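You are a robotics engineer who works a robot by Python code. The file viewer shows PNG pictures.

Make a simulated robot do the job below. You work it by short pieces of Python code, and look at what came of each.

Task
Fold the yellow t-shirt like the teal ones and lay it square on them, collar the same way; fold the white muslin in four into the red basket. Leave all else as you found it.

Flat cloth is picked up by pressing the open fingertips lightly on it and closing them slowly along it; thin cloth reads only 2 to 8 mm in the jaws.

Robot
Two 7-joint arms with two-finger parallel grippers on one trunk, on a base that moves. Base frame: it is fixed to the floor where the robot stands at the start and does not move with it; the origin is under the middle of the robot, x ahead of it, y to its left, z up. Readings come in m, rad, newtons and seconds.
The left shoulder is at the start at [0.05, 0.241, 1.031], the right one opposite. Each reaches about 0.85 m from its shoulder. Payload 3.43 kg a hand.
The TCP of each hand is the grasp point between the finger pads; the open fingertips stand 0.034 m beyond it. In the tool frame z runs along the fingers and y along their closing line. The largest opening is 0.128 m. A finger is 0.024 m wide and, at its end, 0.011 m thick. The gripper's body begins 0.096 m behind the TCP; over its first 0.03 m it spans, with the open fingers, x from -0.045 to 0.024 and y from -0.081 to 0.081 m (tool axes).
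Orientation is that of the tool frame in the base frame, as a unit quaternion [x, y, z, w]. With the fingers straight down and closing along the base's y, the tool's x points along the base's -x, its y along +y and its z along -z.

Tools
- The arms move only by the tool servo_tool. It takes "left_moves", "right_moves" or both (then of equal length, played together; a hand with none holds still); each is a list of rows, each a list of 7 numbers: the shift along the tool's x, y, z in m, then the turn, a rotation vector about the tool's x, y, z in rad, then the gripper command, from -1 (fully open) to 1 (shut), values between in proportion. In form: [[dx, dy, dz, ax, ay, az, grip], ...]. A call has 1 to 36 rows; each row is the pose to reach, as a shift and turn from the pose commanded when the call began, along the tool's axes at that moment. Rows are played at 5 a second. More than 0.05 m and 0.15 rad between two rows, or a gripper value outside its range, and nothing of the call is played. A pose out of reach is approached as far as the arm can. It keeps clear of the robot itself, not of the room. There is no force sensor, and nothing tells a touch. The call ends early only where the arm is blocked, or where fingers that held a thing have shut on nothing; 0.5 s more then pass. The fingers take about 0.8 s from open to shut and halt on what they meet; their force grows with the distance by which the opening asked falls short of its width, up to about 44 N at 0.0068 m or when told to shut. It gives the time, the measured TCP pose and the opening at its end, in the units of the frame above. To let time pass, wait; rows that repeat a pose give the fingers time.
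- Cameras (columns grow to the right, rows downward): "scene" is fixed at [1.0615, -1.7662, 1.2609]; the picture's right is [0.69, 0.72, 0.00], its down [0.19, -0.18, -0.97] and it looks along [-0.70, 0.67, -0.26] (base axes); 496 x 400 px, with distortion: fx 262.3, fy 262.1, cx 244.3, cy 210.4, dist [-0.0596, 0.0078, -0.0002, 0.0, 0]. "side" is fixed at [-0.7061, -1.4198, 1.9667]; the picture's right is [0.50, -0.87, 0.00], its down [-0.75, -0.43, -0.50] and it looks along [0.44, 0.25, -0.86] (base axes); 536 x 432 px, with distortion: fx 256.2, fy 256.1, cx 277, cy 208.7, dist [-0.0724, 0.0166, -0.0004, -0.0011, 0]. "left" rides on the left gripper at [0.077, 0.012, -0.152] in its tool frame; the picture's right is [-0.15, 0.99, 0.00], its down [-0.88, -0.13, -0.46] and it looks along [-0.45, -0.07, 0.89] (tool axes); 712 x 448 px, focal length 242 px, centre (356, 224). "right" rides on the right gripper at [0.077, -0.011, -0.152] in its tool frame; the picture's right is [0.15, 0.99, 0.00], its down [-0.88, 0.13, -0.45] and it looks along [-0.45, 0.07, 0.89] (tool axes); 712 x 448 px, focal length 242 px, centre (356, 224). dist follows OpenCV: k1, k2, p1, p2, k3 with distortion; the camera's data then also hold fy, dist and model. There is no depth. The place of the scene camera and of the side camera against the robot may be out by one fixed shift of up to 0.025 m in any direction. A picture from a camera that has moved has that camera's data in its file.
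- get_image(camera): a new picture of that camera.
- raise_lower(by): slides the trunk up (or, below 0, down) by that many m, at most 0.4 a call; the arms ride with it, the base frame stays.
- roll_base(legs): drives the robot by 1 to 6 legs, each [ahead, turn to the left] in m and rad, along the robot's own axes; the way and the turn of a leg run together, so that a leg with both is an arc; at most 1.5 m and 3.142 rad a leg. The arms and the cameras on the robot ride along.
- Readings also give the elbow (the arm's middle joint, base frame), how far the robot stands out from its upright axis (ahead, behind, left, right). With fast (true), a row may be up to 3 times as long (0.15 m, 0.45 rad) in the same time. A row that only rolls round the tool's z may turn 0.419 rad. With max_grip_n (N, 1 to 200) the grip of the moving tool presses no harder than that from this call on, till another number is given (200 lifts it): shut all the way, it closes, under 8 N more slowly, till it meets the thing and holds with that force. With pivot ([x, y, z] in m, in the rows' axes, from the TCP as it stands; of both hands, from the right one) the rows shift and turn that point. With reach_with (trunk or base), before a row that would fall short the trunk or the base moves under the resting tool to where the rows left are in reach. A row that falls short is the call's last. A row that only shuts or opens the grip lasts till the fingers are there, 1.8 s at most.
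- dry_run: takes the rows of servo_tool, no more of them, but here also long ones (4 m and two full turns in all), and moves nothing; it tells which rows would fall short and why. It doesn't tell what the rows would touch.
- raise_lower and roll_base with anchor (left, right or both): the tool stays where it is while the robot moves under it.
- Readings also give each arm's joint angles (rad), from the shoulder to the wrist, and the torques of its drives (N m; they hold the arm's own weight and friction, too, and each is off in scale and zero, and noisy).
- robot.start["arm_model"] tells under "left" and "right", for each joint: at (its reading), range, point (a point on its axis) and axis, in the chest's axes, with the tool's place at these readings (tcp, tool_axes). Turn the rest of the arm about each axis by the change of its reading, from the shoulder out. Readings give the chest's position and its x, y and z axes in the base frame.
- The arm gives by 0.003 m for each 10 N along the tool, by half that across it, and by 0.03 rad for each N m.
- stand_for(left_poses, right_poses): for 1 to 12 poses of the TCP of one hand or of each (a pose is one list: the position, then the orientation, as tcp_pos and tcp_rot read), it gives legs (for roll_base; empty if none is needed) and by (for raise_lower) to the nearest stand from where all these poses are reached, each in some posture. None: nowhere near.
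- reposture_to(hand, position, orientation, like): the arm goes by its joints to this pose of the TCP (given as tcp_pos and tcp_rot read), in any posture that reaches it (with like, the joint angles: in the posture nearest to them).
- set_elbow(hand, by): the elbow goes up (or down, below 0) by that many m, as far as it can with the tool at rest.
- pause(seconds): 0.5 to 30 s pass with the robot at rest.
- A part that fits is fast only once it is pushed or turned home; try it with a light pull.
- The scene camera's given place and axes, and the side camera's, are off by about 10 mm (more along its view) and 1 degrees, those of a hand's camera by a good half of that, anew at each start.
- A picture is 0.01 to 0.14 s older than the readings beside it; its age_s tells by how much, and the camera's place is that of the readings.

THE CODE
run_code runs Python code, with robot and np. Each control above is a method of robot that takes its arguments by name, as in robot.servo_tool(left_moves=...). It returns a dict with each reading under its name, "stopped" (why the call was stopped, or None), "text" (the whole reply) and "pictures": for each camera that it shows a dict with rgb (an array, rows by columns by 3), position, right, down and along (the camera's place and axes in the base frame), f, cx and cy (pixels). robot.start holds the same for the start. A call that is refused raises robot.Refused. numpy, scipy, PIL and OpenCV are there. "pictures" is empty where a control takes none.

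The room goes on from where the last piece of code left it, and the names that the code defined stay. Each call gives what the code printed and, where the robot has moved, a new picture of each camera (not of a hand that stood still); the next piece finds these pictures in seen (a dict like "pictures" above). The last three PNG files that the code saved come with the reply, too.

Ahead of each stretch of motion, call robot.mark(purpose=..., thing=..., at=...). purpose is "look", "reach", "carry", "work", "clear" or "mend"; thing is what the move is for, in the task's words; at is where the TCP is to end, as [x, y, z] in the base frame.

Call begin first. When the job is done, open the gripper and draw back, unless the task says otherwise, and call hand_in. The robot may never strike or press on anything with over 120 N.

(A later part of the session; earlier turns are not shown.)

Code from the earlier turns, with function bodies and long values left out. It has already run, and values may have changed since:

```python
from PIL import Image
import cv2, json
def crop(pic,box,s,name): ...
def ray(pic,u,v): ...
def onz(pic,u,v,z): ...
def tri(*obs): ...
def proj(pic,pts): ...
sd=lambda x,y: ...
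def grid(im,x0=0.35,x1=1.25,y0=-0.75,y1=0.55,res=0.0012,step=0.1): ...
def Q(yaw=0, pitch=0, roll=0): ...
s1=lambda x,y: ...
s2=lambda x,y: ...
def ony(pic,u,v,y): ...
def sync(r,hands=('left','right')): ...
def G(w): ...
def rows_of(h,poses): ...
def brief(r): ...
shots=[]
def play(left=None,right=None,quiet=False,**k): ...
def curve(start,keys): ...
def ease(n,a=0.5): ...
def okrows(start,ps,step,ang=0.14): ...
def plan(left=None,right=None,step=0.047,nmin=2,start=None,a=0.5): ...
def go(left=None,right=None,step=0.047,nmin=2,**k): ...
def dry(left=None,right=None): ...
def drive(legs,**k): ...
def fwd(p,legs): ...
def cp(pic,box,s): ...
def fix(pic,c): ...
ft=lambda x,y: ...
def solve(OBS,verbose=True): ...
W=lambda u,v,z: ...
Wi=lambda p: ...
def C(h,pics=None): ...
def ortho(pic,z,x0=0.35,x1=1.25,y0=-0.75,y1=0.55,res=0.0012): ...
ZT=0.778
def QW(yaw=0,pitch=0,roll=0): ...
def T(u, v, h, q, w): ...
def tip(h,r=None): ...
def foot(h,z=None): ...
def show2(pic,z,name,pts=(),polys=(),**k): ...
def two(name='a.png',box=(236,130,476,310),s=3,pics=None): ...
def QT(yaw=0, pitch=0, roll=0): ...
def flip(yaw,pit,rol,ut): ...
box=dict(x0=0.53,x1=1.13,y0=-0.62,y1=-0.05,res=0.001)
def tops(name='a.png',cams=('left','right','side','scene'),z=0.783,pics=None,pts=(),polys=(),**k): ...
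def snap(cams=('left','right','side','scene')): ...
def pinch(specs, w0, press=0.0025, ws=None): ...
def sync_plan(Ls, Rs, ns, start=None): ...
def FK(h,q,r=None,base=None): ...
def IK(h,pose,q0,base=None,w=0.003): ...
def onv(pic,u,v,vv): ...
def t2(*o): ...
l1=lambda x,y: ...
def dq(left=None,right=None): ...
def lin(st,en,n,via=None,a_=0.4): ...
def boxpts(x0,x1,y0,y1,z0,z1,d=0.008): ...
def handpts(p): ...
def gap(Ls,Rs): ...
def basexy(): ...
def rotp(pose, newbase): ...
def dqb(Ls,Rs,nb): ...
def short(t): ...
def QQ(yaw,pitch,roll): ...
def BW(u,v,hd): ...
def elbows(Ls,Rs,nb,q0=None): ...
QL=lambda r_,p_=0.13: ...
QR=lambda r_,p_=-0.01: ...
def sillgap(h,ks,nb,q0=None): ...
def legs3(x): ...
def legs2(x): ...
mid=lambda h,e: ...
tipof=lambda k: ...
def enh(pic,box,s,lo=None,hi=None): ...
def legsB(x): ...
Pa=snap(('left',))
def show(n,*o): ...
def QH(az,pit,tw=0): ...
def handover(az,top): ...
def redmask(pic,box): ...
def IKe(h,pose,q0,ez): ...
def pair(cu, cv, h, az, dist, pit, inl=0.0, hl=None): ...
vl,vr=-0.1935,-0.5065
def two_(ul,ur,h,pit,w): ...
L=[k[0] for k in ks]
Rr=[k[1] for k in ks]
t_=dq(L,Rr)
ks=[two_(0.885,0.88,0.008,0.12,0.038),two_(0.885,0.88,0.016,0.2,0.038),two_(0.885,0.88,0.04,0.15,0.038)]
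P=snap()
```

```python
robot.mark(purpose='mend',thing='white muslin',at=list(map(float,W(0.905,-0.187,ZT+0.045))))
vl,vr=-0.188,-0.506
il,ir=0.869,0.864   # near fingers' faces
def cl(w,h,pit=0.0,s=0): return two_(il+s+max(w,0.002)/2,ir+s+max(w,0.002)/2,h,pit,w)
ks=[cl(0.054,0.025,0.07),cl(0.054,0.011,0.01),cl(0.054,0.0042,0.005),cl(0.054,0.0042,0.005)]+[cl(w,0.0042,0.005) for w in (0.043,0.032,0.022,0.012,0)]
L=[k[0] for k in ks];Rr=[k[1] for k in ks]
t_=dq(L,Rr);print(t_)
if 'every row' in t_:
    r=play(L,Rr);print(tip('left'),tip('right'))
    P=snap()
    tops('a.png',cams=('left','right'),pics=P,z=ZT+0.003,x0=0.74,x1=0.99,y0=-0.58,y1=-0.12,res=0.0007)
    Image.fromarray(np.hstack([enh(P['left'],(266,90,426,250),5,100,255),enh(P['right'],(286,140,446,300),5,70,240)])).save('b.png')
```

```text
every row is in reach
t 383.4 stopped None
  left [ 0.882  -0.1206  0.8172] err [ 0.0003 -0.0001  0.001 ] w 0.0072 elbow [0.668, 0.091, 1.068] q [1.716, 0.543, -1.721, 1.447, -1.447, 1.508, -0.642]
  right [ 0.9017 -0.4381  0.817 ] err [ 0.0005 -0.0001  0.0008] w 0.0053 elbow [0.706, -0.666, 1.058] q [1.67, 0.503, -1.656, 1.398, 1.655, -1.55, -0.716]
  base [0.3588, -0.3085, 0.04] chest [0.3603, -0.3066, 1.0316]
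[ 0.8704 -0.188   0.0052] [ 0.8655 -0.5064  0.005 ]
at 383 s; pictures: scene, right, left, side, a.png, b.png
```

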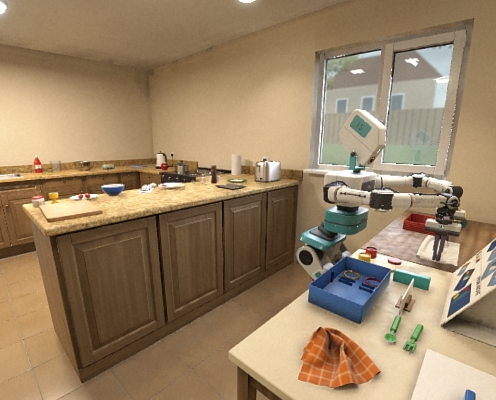

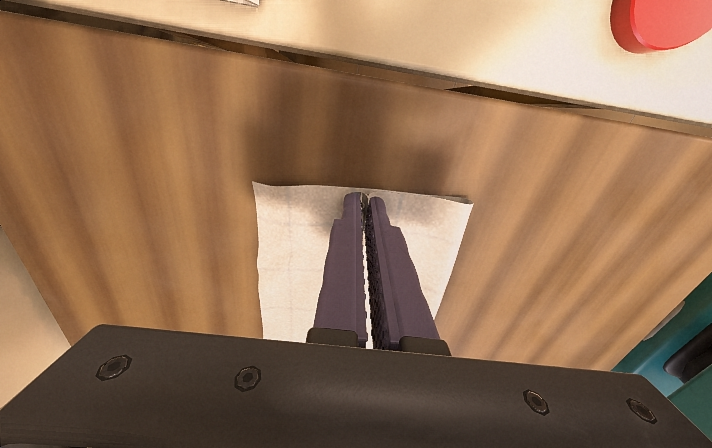

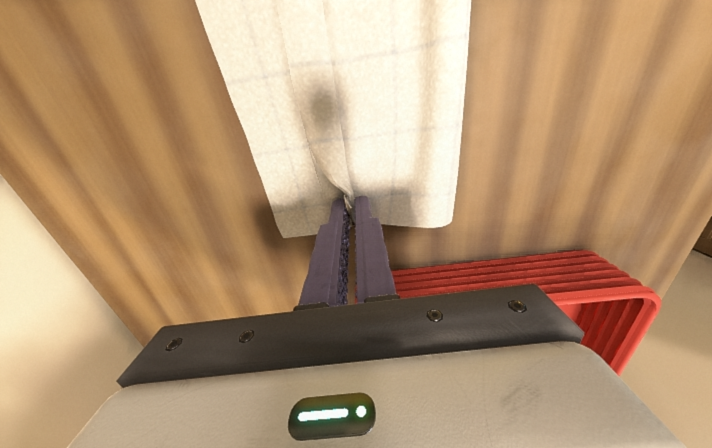

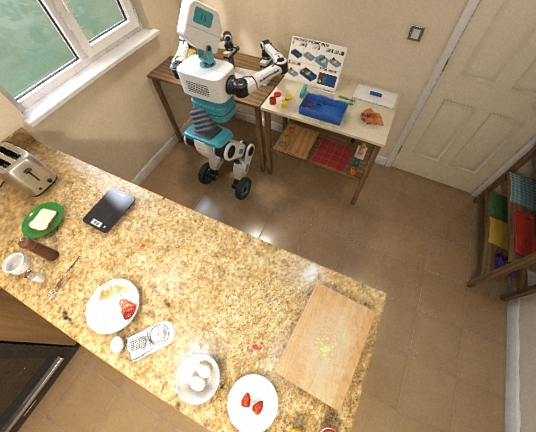

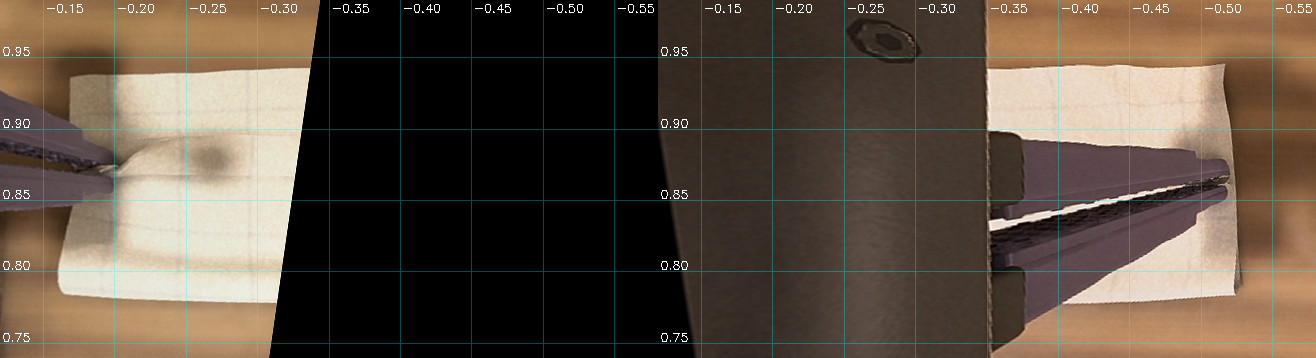

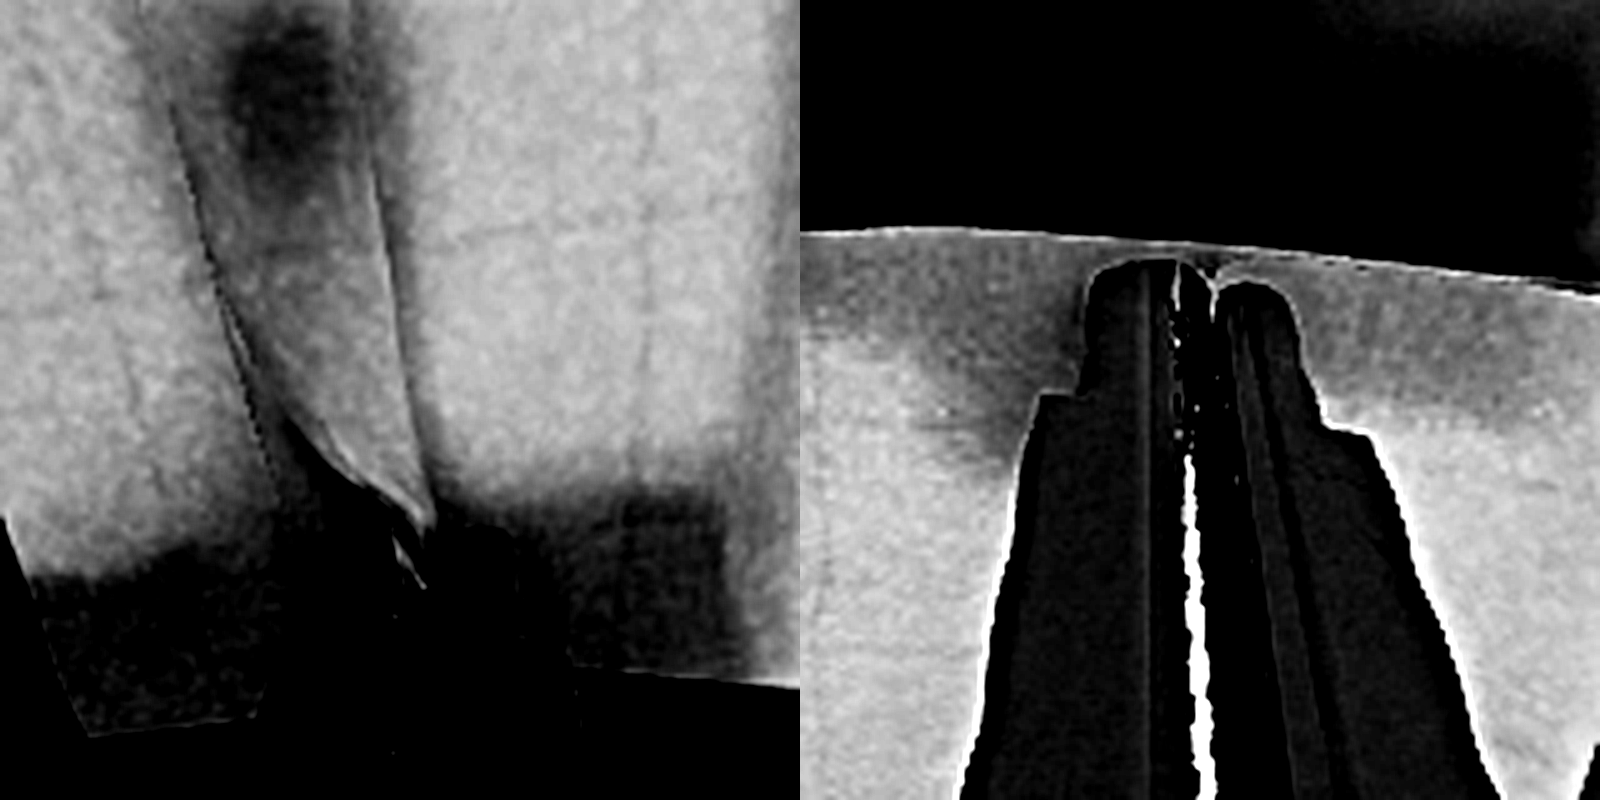

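```python
P=snap()
print(box)
print(tip('left'),tip('right'))
tops('a.png',pics=P,z=0.783,x0=0.72,x1=1.02,y0=-0.58,y1=-0.10,res=0.0008,polys=[foot('left')[:4],foot('left')[4:],foot('right')[:4],foot('right')[4:]])
Image.fromarray(np.vstack([P['left']['rgb'],P['right']['rgb']])).save('b.png')
```

```text
{'x0': 0.53, 'x1': 1.13, 'y0': -0.62, 'y1': -0.05, 'res': 0.001}
[ 0.8704 -0.188   0.0052] [ 0.8655 -0.5064  0.005 ]
at 383 s; pictures: a.png, b.png
```

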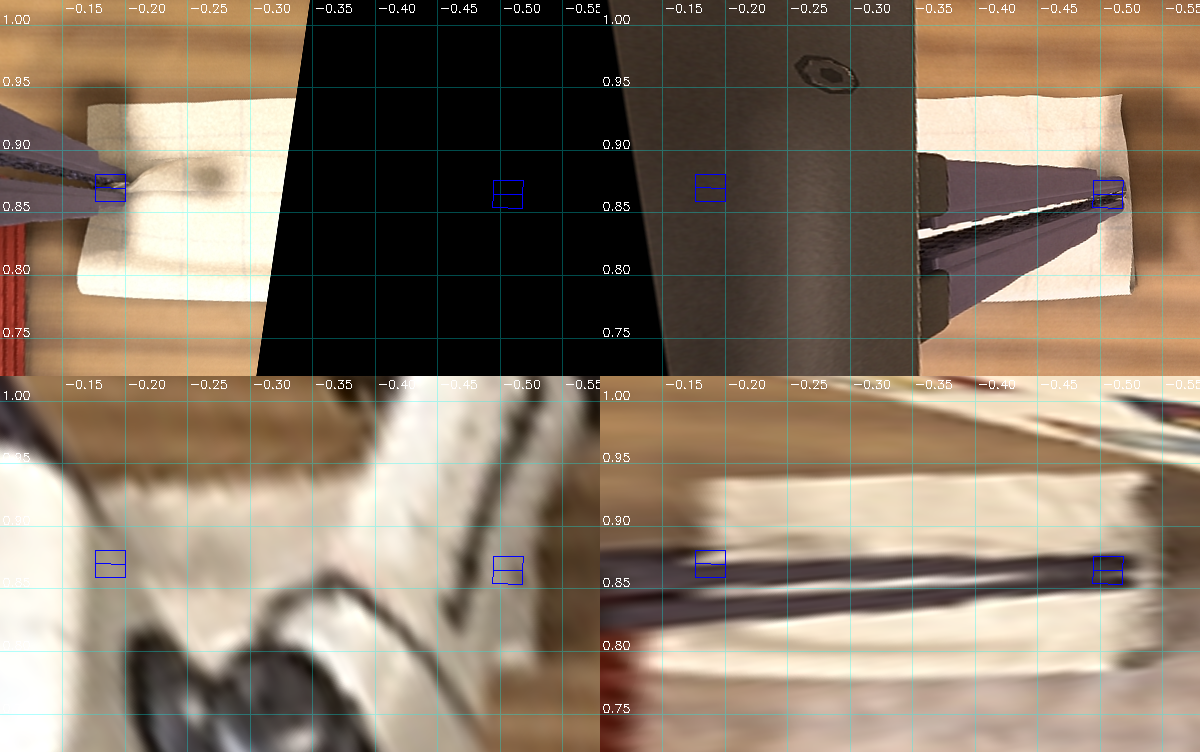

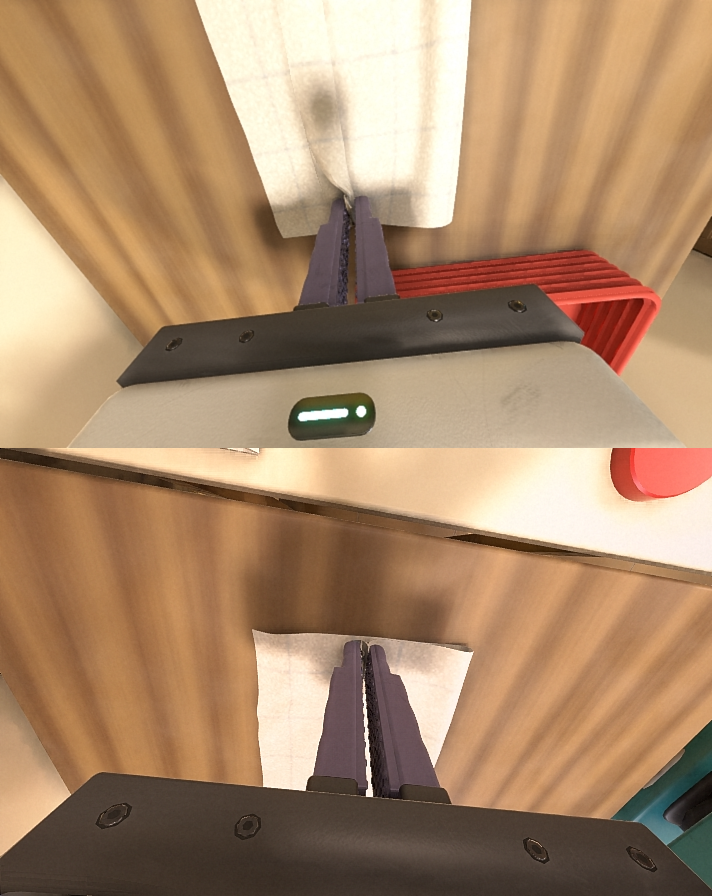

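```python
robot.mark(purpose='mend',thing='white muslin',at=[float(x) for x in W(0.872,-0.188,ZT+0.016+0.034)])
l,r_=two_(0.872,0.867,0.017,0.005,0)
o=sync_plan([l],[r_],[2])
r=play(**o)
P=snap()
tops('a.png',cams=('left','right'),pics=P,z=0.781,x0=0.72,x1=1.02,y0=-0.58,y1=-0.10,res=0.0007,polys=[foot('left')[:4],foot('left')[4:],foot('right')[:4],foot('right')[4:]])
a=enh(P['left'],(230,60,480,260),3);b=enh(P['right'],(230,140,480,340),3)
Image.fromarray(np.hstack([a,b])).save('b.png')
```

```text
t 384.4 stopped None
  left [ 0.8842 -0.1204  0.829 ] err [ 0.0005 -0.      0.    ] w 0.007 elbow [0.668, 0.089, 1.073] q [1.731, 0.538, -1.71, 1.433, -1.433, 1.531, -0.649]
  right [ 0.9037 -0.4377  0.8291] err [0.0005 0.0001 0.0001] w 0.003 elbow [0.706, -0.664, 1.063] q [1.686, 0.496, -1.644, 1.382, 1.665, -1.574, -0.723]
  base [0.3588, -0.3085, 0.04] chest [0.3604, -0.3066, 1.0316]
at 384 s; pictures: scene, right, left, side, a.png, b.png
```

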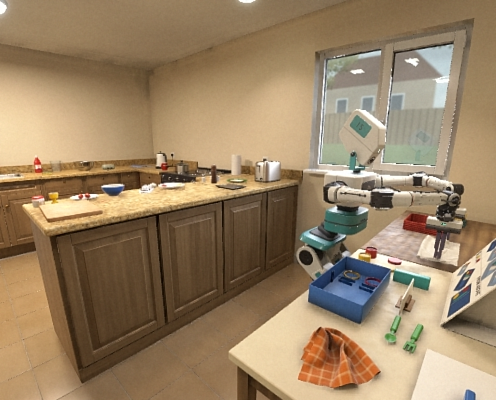

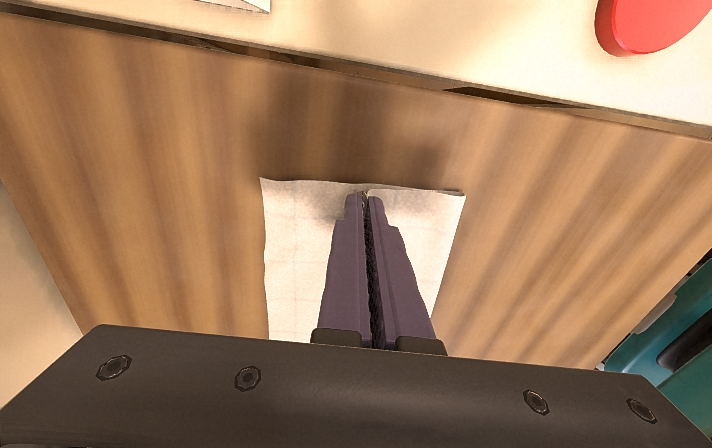

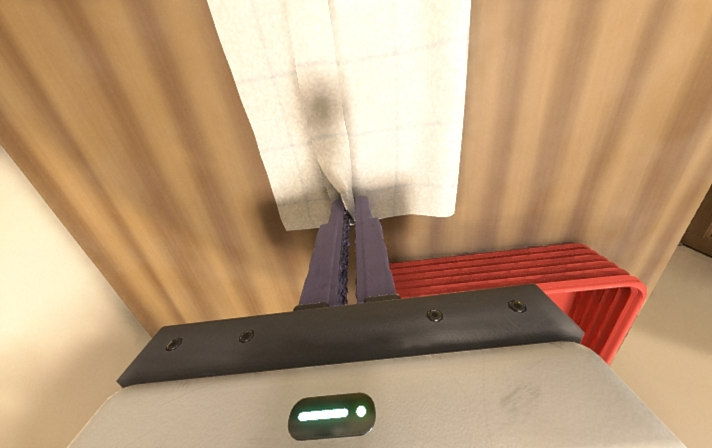

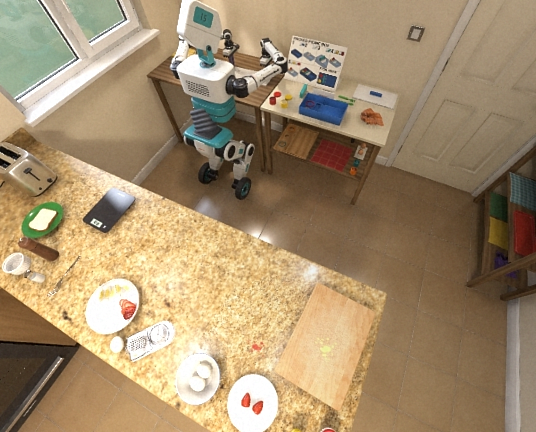

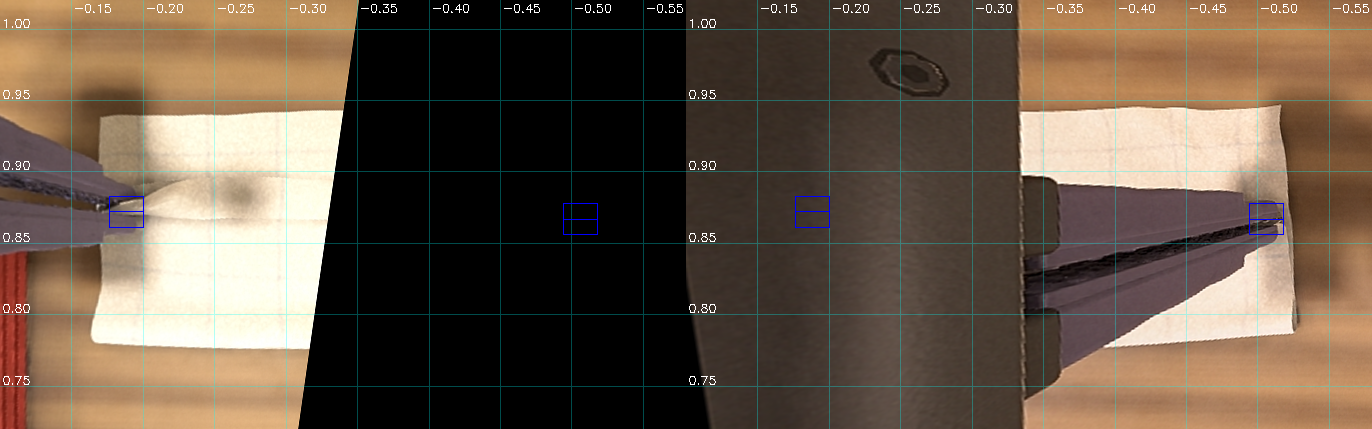

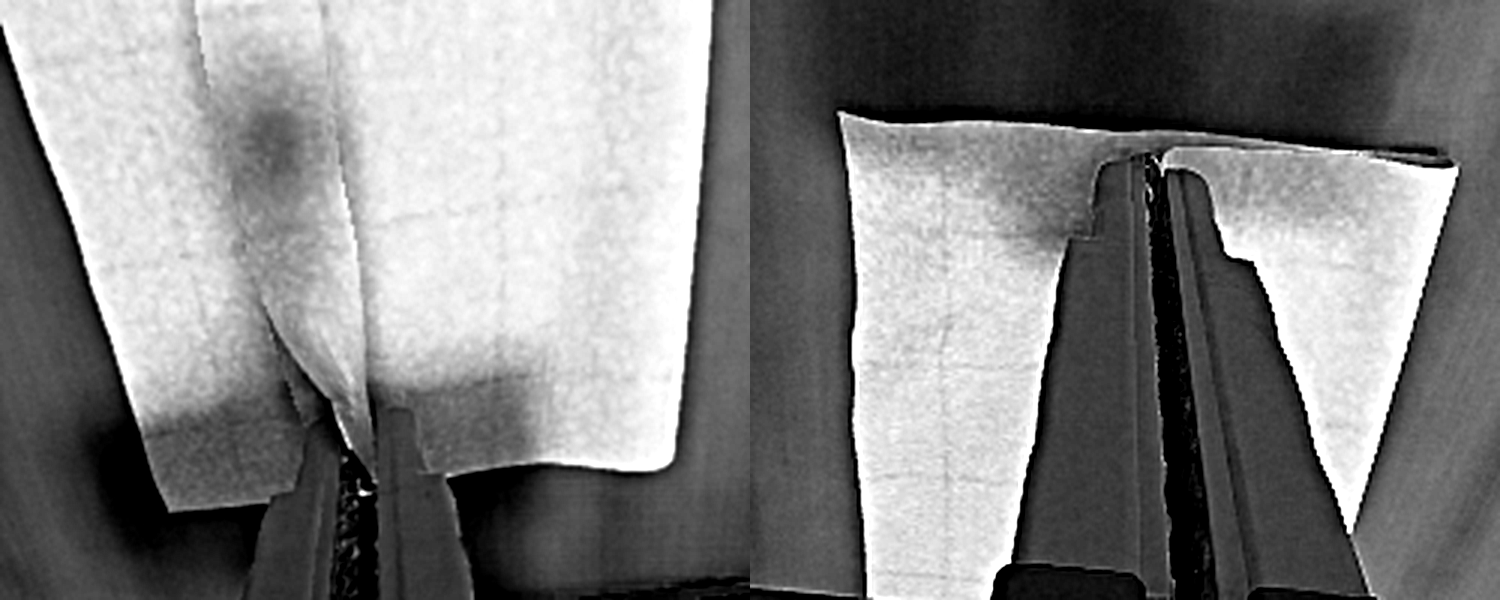

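```python
import datetime
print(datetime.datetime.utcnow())
print(len(shots),[ (i,list(s.keys())) for i,s in enumerate(shots)][-16:])
ims=[]
for i in range(len(shots)-14,len(shots)):
    s=shots[i]
    if 'side' in s and 'scene' in s:
        im=show2(C('scene',s),0.781,None,x0=0.55,x1=1.05,y0=-0.58,y1=-0.10,res=0.0016)
        im=np.ascontiguousarray(im);cv2.putText(im,str(i),(120,40),0,0.8,(255,0,0),2);ims.append(im)
while len(ims)%5: ims.append(np.zeros_like(ims[0]))
Image.fromarray(np.vstack([np.hstack(ims[i:i+5]) for i in range(0,len(ims),5)])).save('a.png')
```

```text
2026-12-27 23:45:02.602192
100 [(84, []), (85, []), (86, []), (87, []), (88, []), (89, []), (90, []), (91, []), (92, []), (93, []), (94, []), (95, []), (96, []), (97, []), (98, []), (99, [])]
Traceback (most recent call last):
  File "code169", line 11, in <module>
    Image.fromarray(np.vstack([np.hstack(ims[i:i+5]) for i in range(0,len(ims),5)])).save('a.png')
                    ~~~~~~~~~^^^^^^^^^^^^^^^^^^^^^^^^^^^^^^^^^^^^^^^^^^^^^^^^^^^^^^
ValueError: need at least one array to concatenate
at 384 s; pictures: none, as the robot has not moved
```

```python
robot.mark(purpose='mend',thing='white muslin',at=[float(x) for x in W(0.898,-0.188,ZT+0.014+0.034)])
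l,r_=two_(0.898,0.899,0.014,0.005,0)
o=sync_plan([l],[r_],[4])
r=play(**o)
P=snap()
tops('a.png',cams=('left','right'),pics=P,z=0.783,x0=0.72,x1=1.02,y0=-0.58,y1=-0.10,res=0.0007,polys=[foot('left')[:4],foot('left')[4:],foot('right')[:4],foot('right')[4:]])
a=enh(P['left'],(250,0,520,260),3);b=enh(P['right'],(250,100,520,360),3)
Image.fromarray(np.hstack([a,b])).save('b.png')
```

```text
t 385.7 stopped None
  left [ 0.9101 -0.1187  0.8264] err [ 0.0005 -0.0003  0.0004] w 0.007 elbow [0.677, 0.073, 1.069] q [1.714, 0.476, -1.709, 1.286, -1.436, 1.536, -0.735]
  right [ 0.9351 -0.4354  0.8262] err [ 0.     -0.      0.0002] w 0.003 elbow [0.714, -0.642, 1.058] q [1.665, 0.421, -1.634, 1.204, 1.655, -1.573, -0.826]
  base [0.3588, -0.3085, 0.04] chest [0.3603, -0.3066, 1.0316]
at 386 s; pictures: scene, right, left, side, a.png, b.png
```

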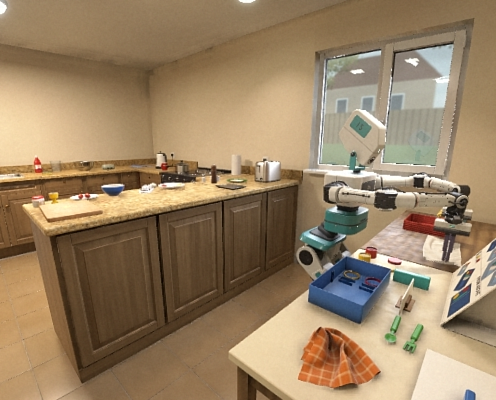

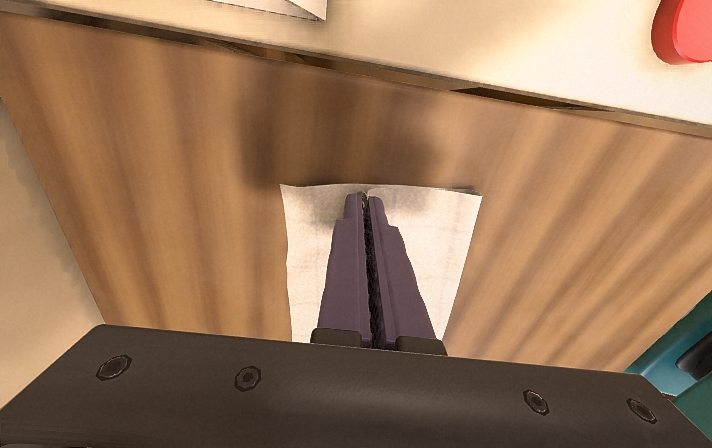

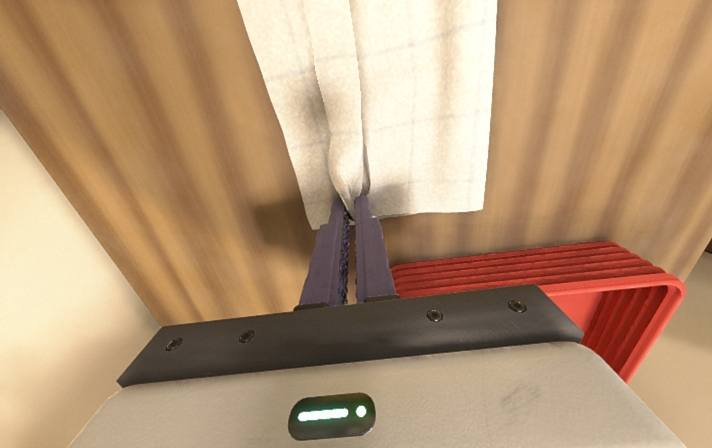

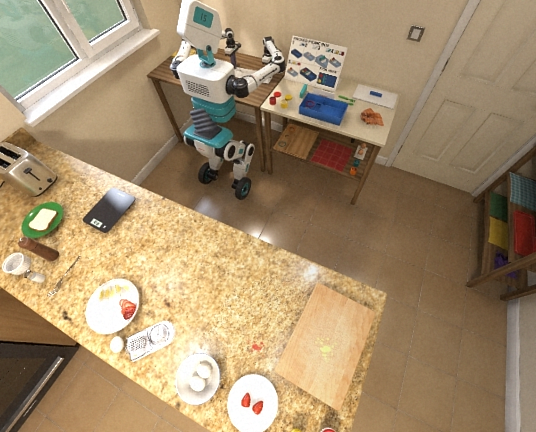

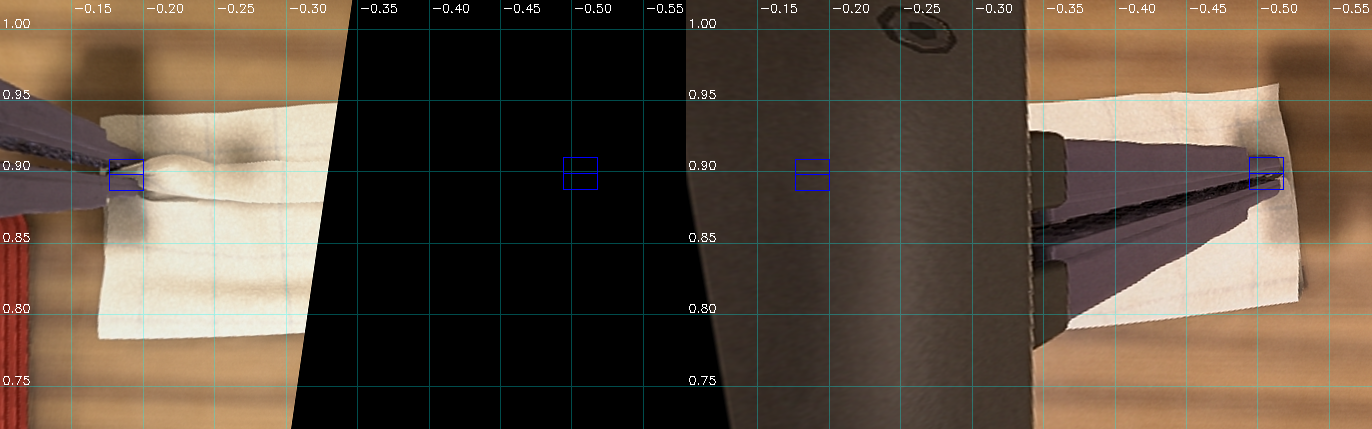

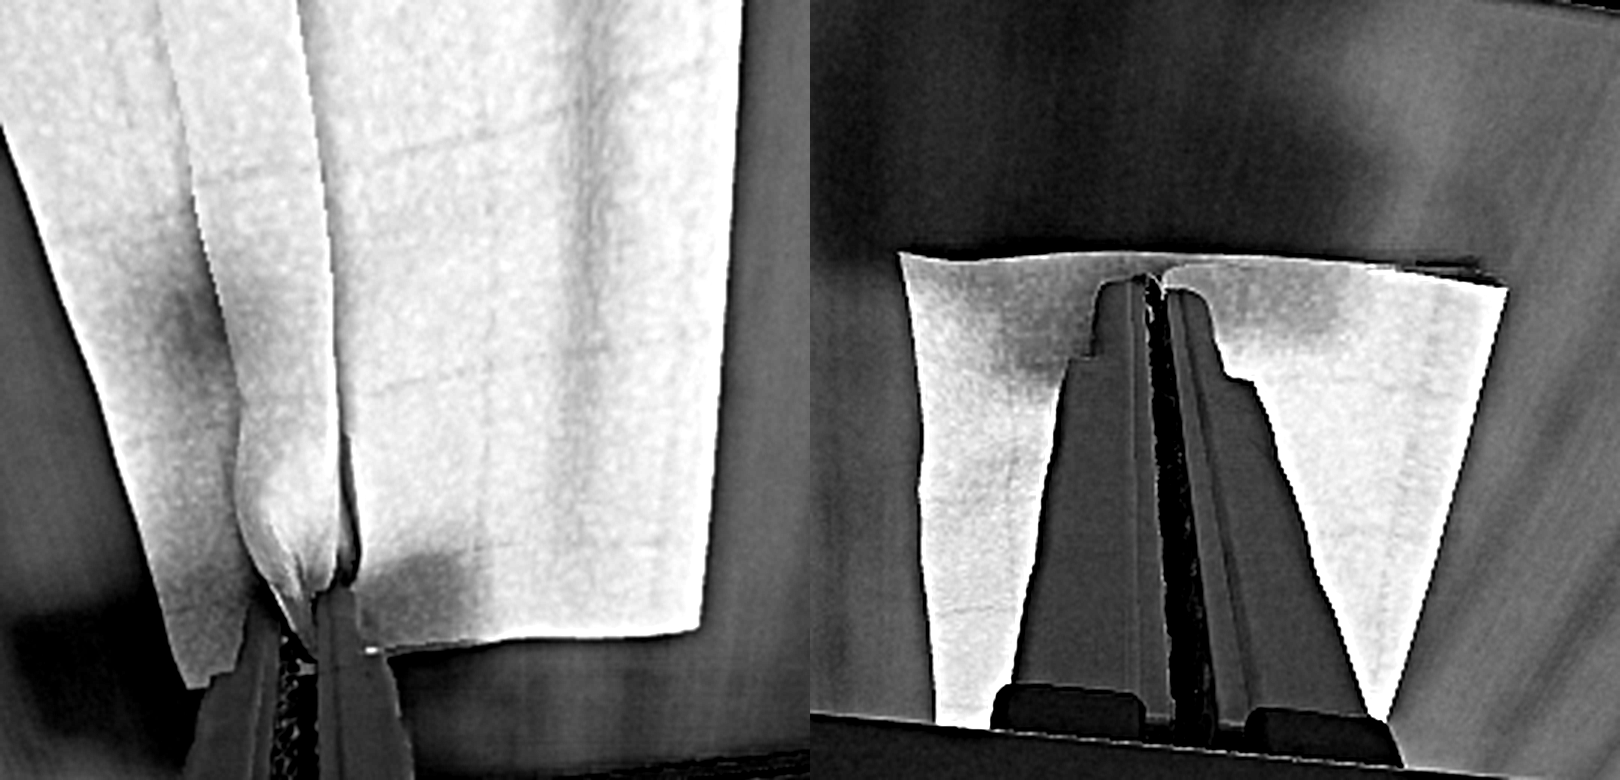

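```python
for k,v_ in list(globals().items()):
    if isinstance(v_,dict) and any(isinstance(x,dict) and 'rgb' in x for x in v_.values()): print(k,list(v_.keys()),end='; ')
print([i for i,s in enumerate(shots) if s])
import os,glob
print(sorted([(round(os.path.getmtime(f)%100000),f) for f in glob.glob('*.png')]))
crop(P['left'],(220,0,520,250),4,'a.png')
crop(P['scene'],(405,205,485,275),12,'b.png')
```

```text
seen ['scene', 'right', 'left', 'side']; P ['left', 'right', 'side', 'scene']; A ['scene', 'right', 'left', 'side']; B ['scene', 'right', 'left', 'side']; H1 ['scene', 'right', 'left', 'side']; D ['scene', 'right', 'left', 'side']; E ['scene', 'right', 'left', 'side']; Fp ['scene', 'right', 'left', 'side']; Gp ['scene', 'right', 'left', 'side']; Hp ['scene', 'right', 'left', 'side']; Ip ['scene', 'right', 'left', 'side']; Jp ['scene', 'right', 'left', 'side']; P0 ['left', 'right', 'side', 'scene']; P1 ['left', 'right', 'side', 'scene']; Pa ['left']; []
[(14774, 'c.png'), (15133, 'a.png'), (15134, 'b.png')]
at 386 s; pictures: a.png, b.png
```

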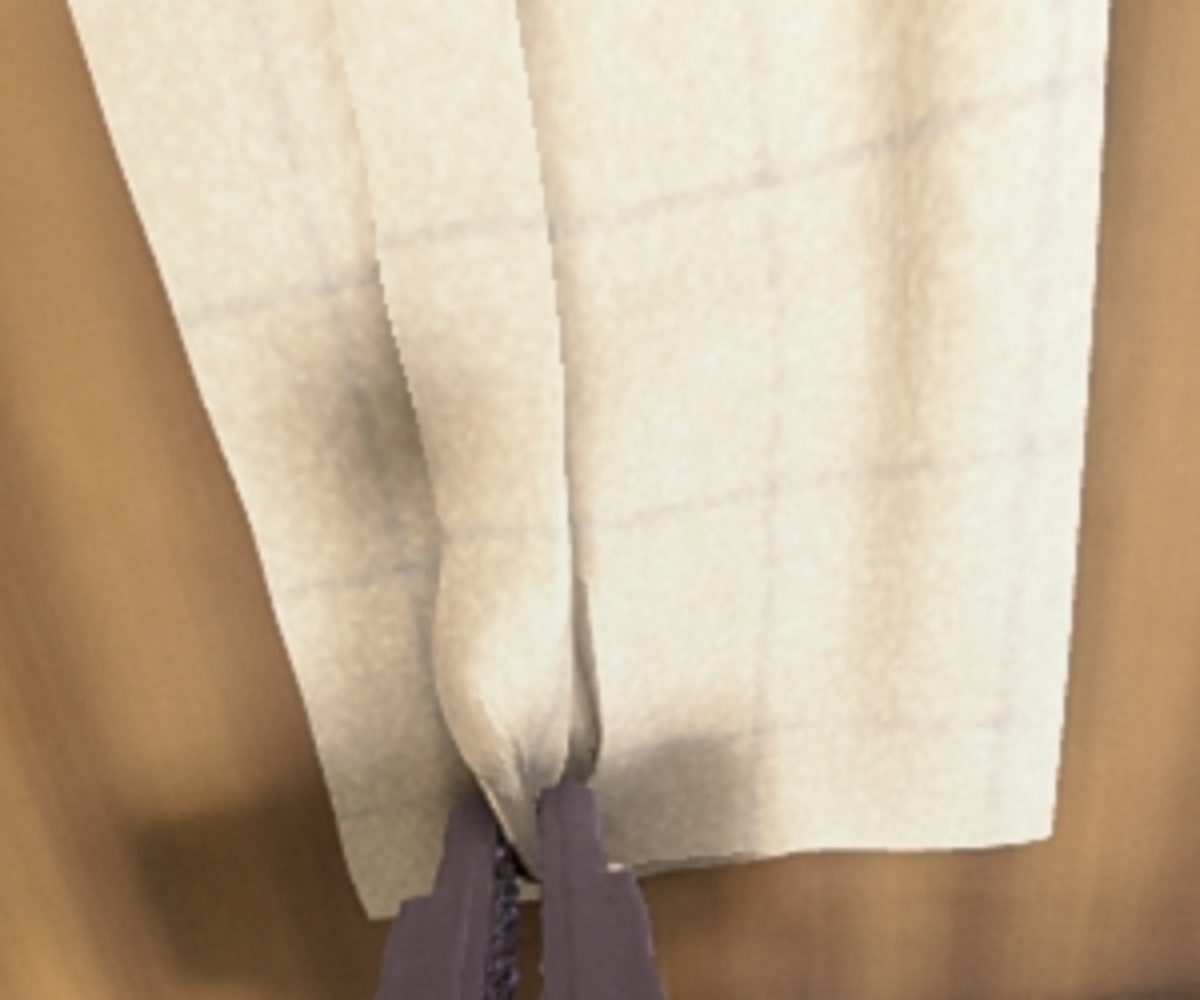

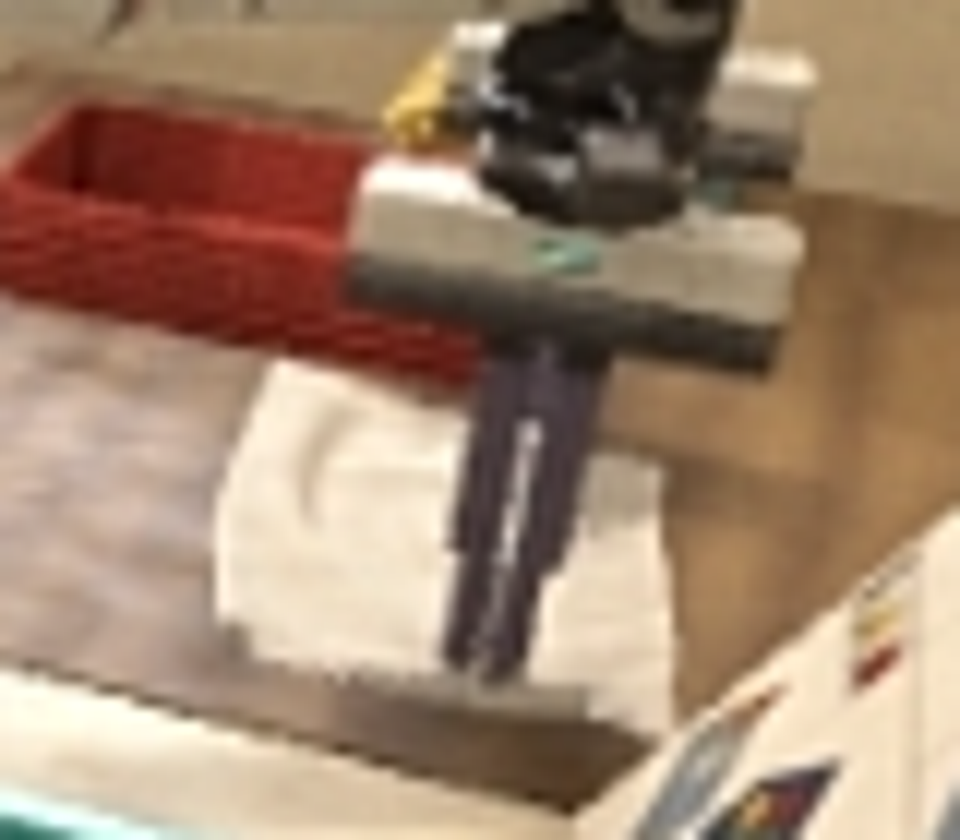

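```python
ims=[]
for nm in ['P0','P1']:
    s=globals()[nm]
    ims.append(np.hstack([s['left']['rgb'],s['right']['rgb']]))
Image.fromarray(np.vstack(ims)).save('a.png')
Image.fromarray(Pa['left']['rgb']).save('b.png')
tops('c.png',cams=('left',),pics=P,z=0.786,x0=0.76,x1=0.97,y0=-0.36,y1=-0.15,res=0.00025)
```

```text
at 386 s; pictures: a.png, b.png, c.png
```

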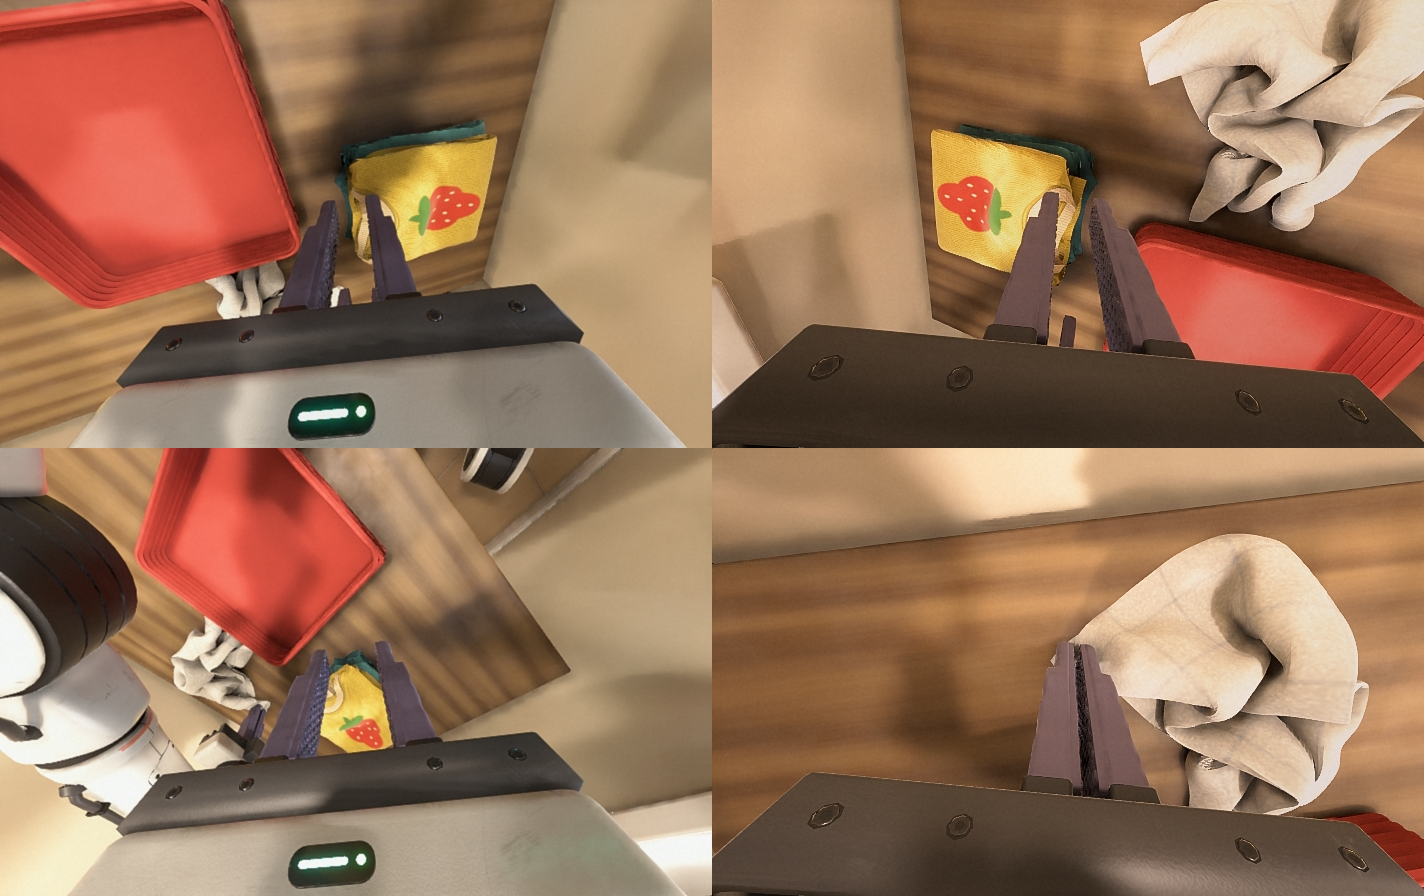

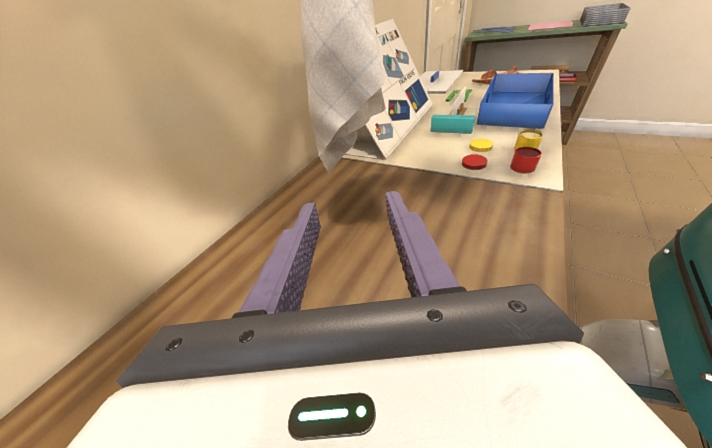

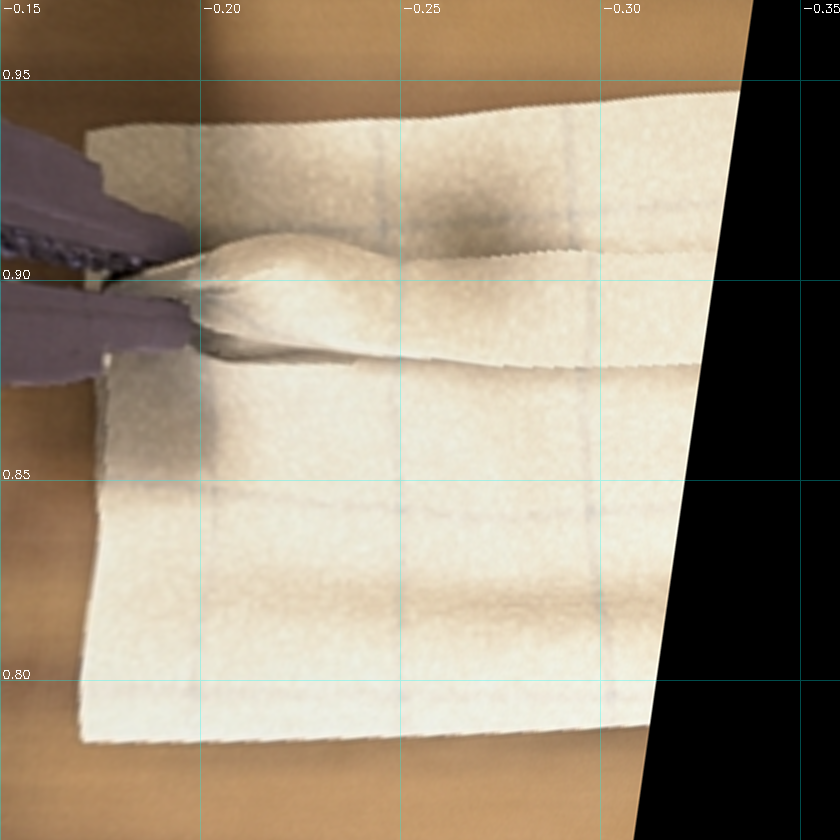

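```python
def hp(im,s=25,k=6):
    g=im.astype(float);g=g[...,0]*0.5+g[...,1]*0.5
    g=cv2.GaussianBlur(g,(0,0),2.5);b=cv2.GaussianBlur(g,(0,0),s)
    return np.clip(128+k*(g-b),0,255).astype(np.uint8)
a=show2(C('right',P),0.785,None,x0=0.76,x1=0.99,y0=-0.55,y1=-0.32,res=0.0003)
b=show2(C('left',P),0.785,None,x0=0.76,x1=0.99,y0=-0.38,y1=-0.15,res=0.0003)
Image.fromarray(np.hstack([b,a])).save('a.png')
Image.fromarray(np.hstack([hp(b,12,10),hp(a,12,10)])).save('b.png')
crop(P['right'],(310,160,430,250),10,'c.png')
```

```text
at 386 s; pictures: a.png, b.png, c.png
```

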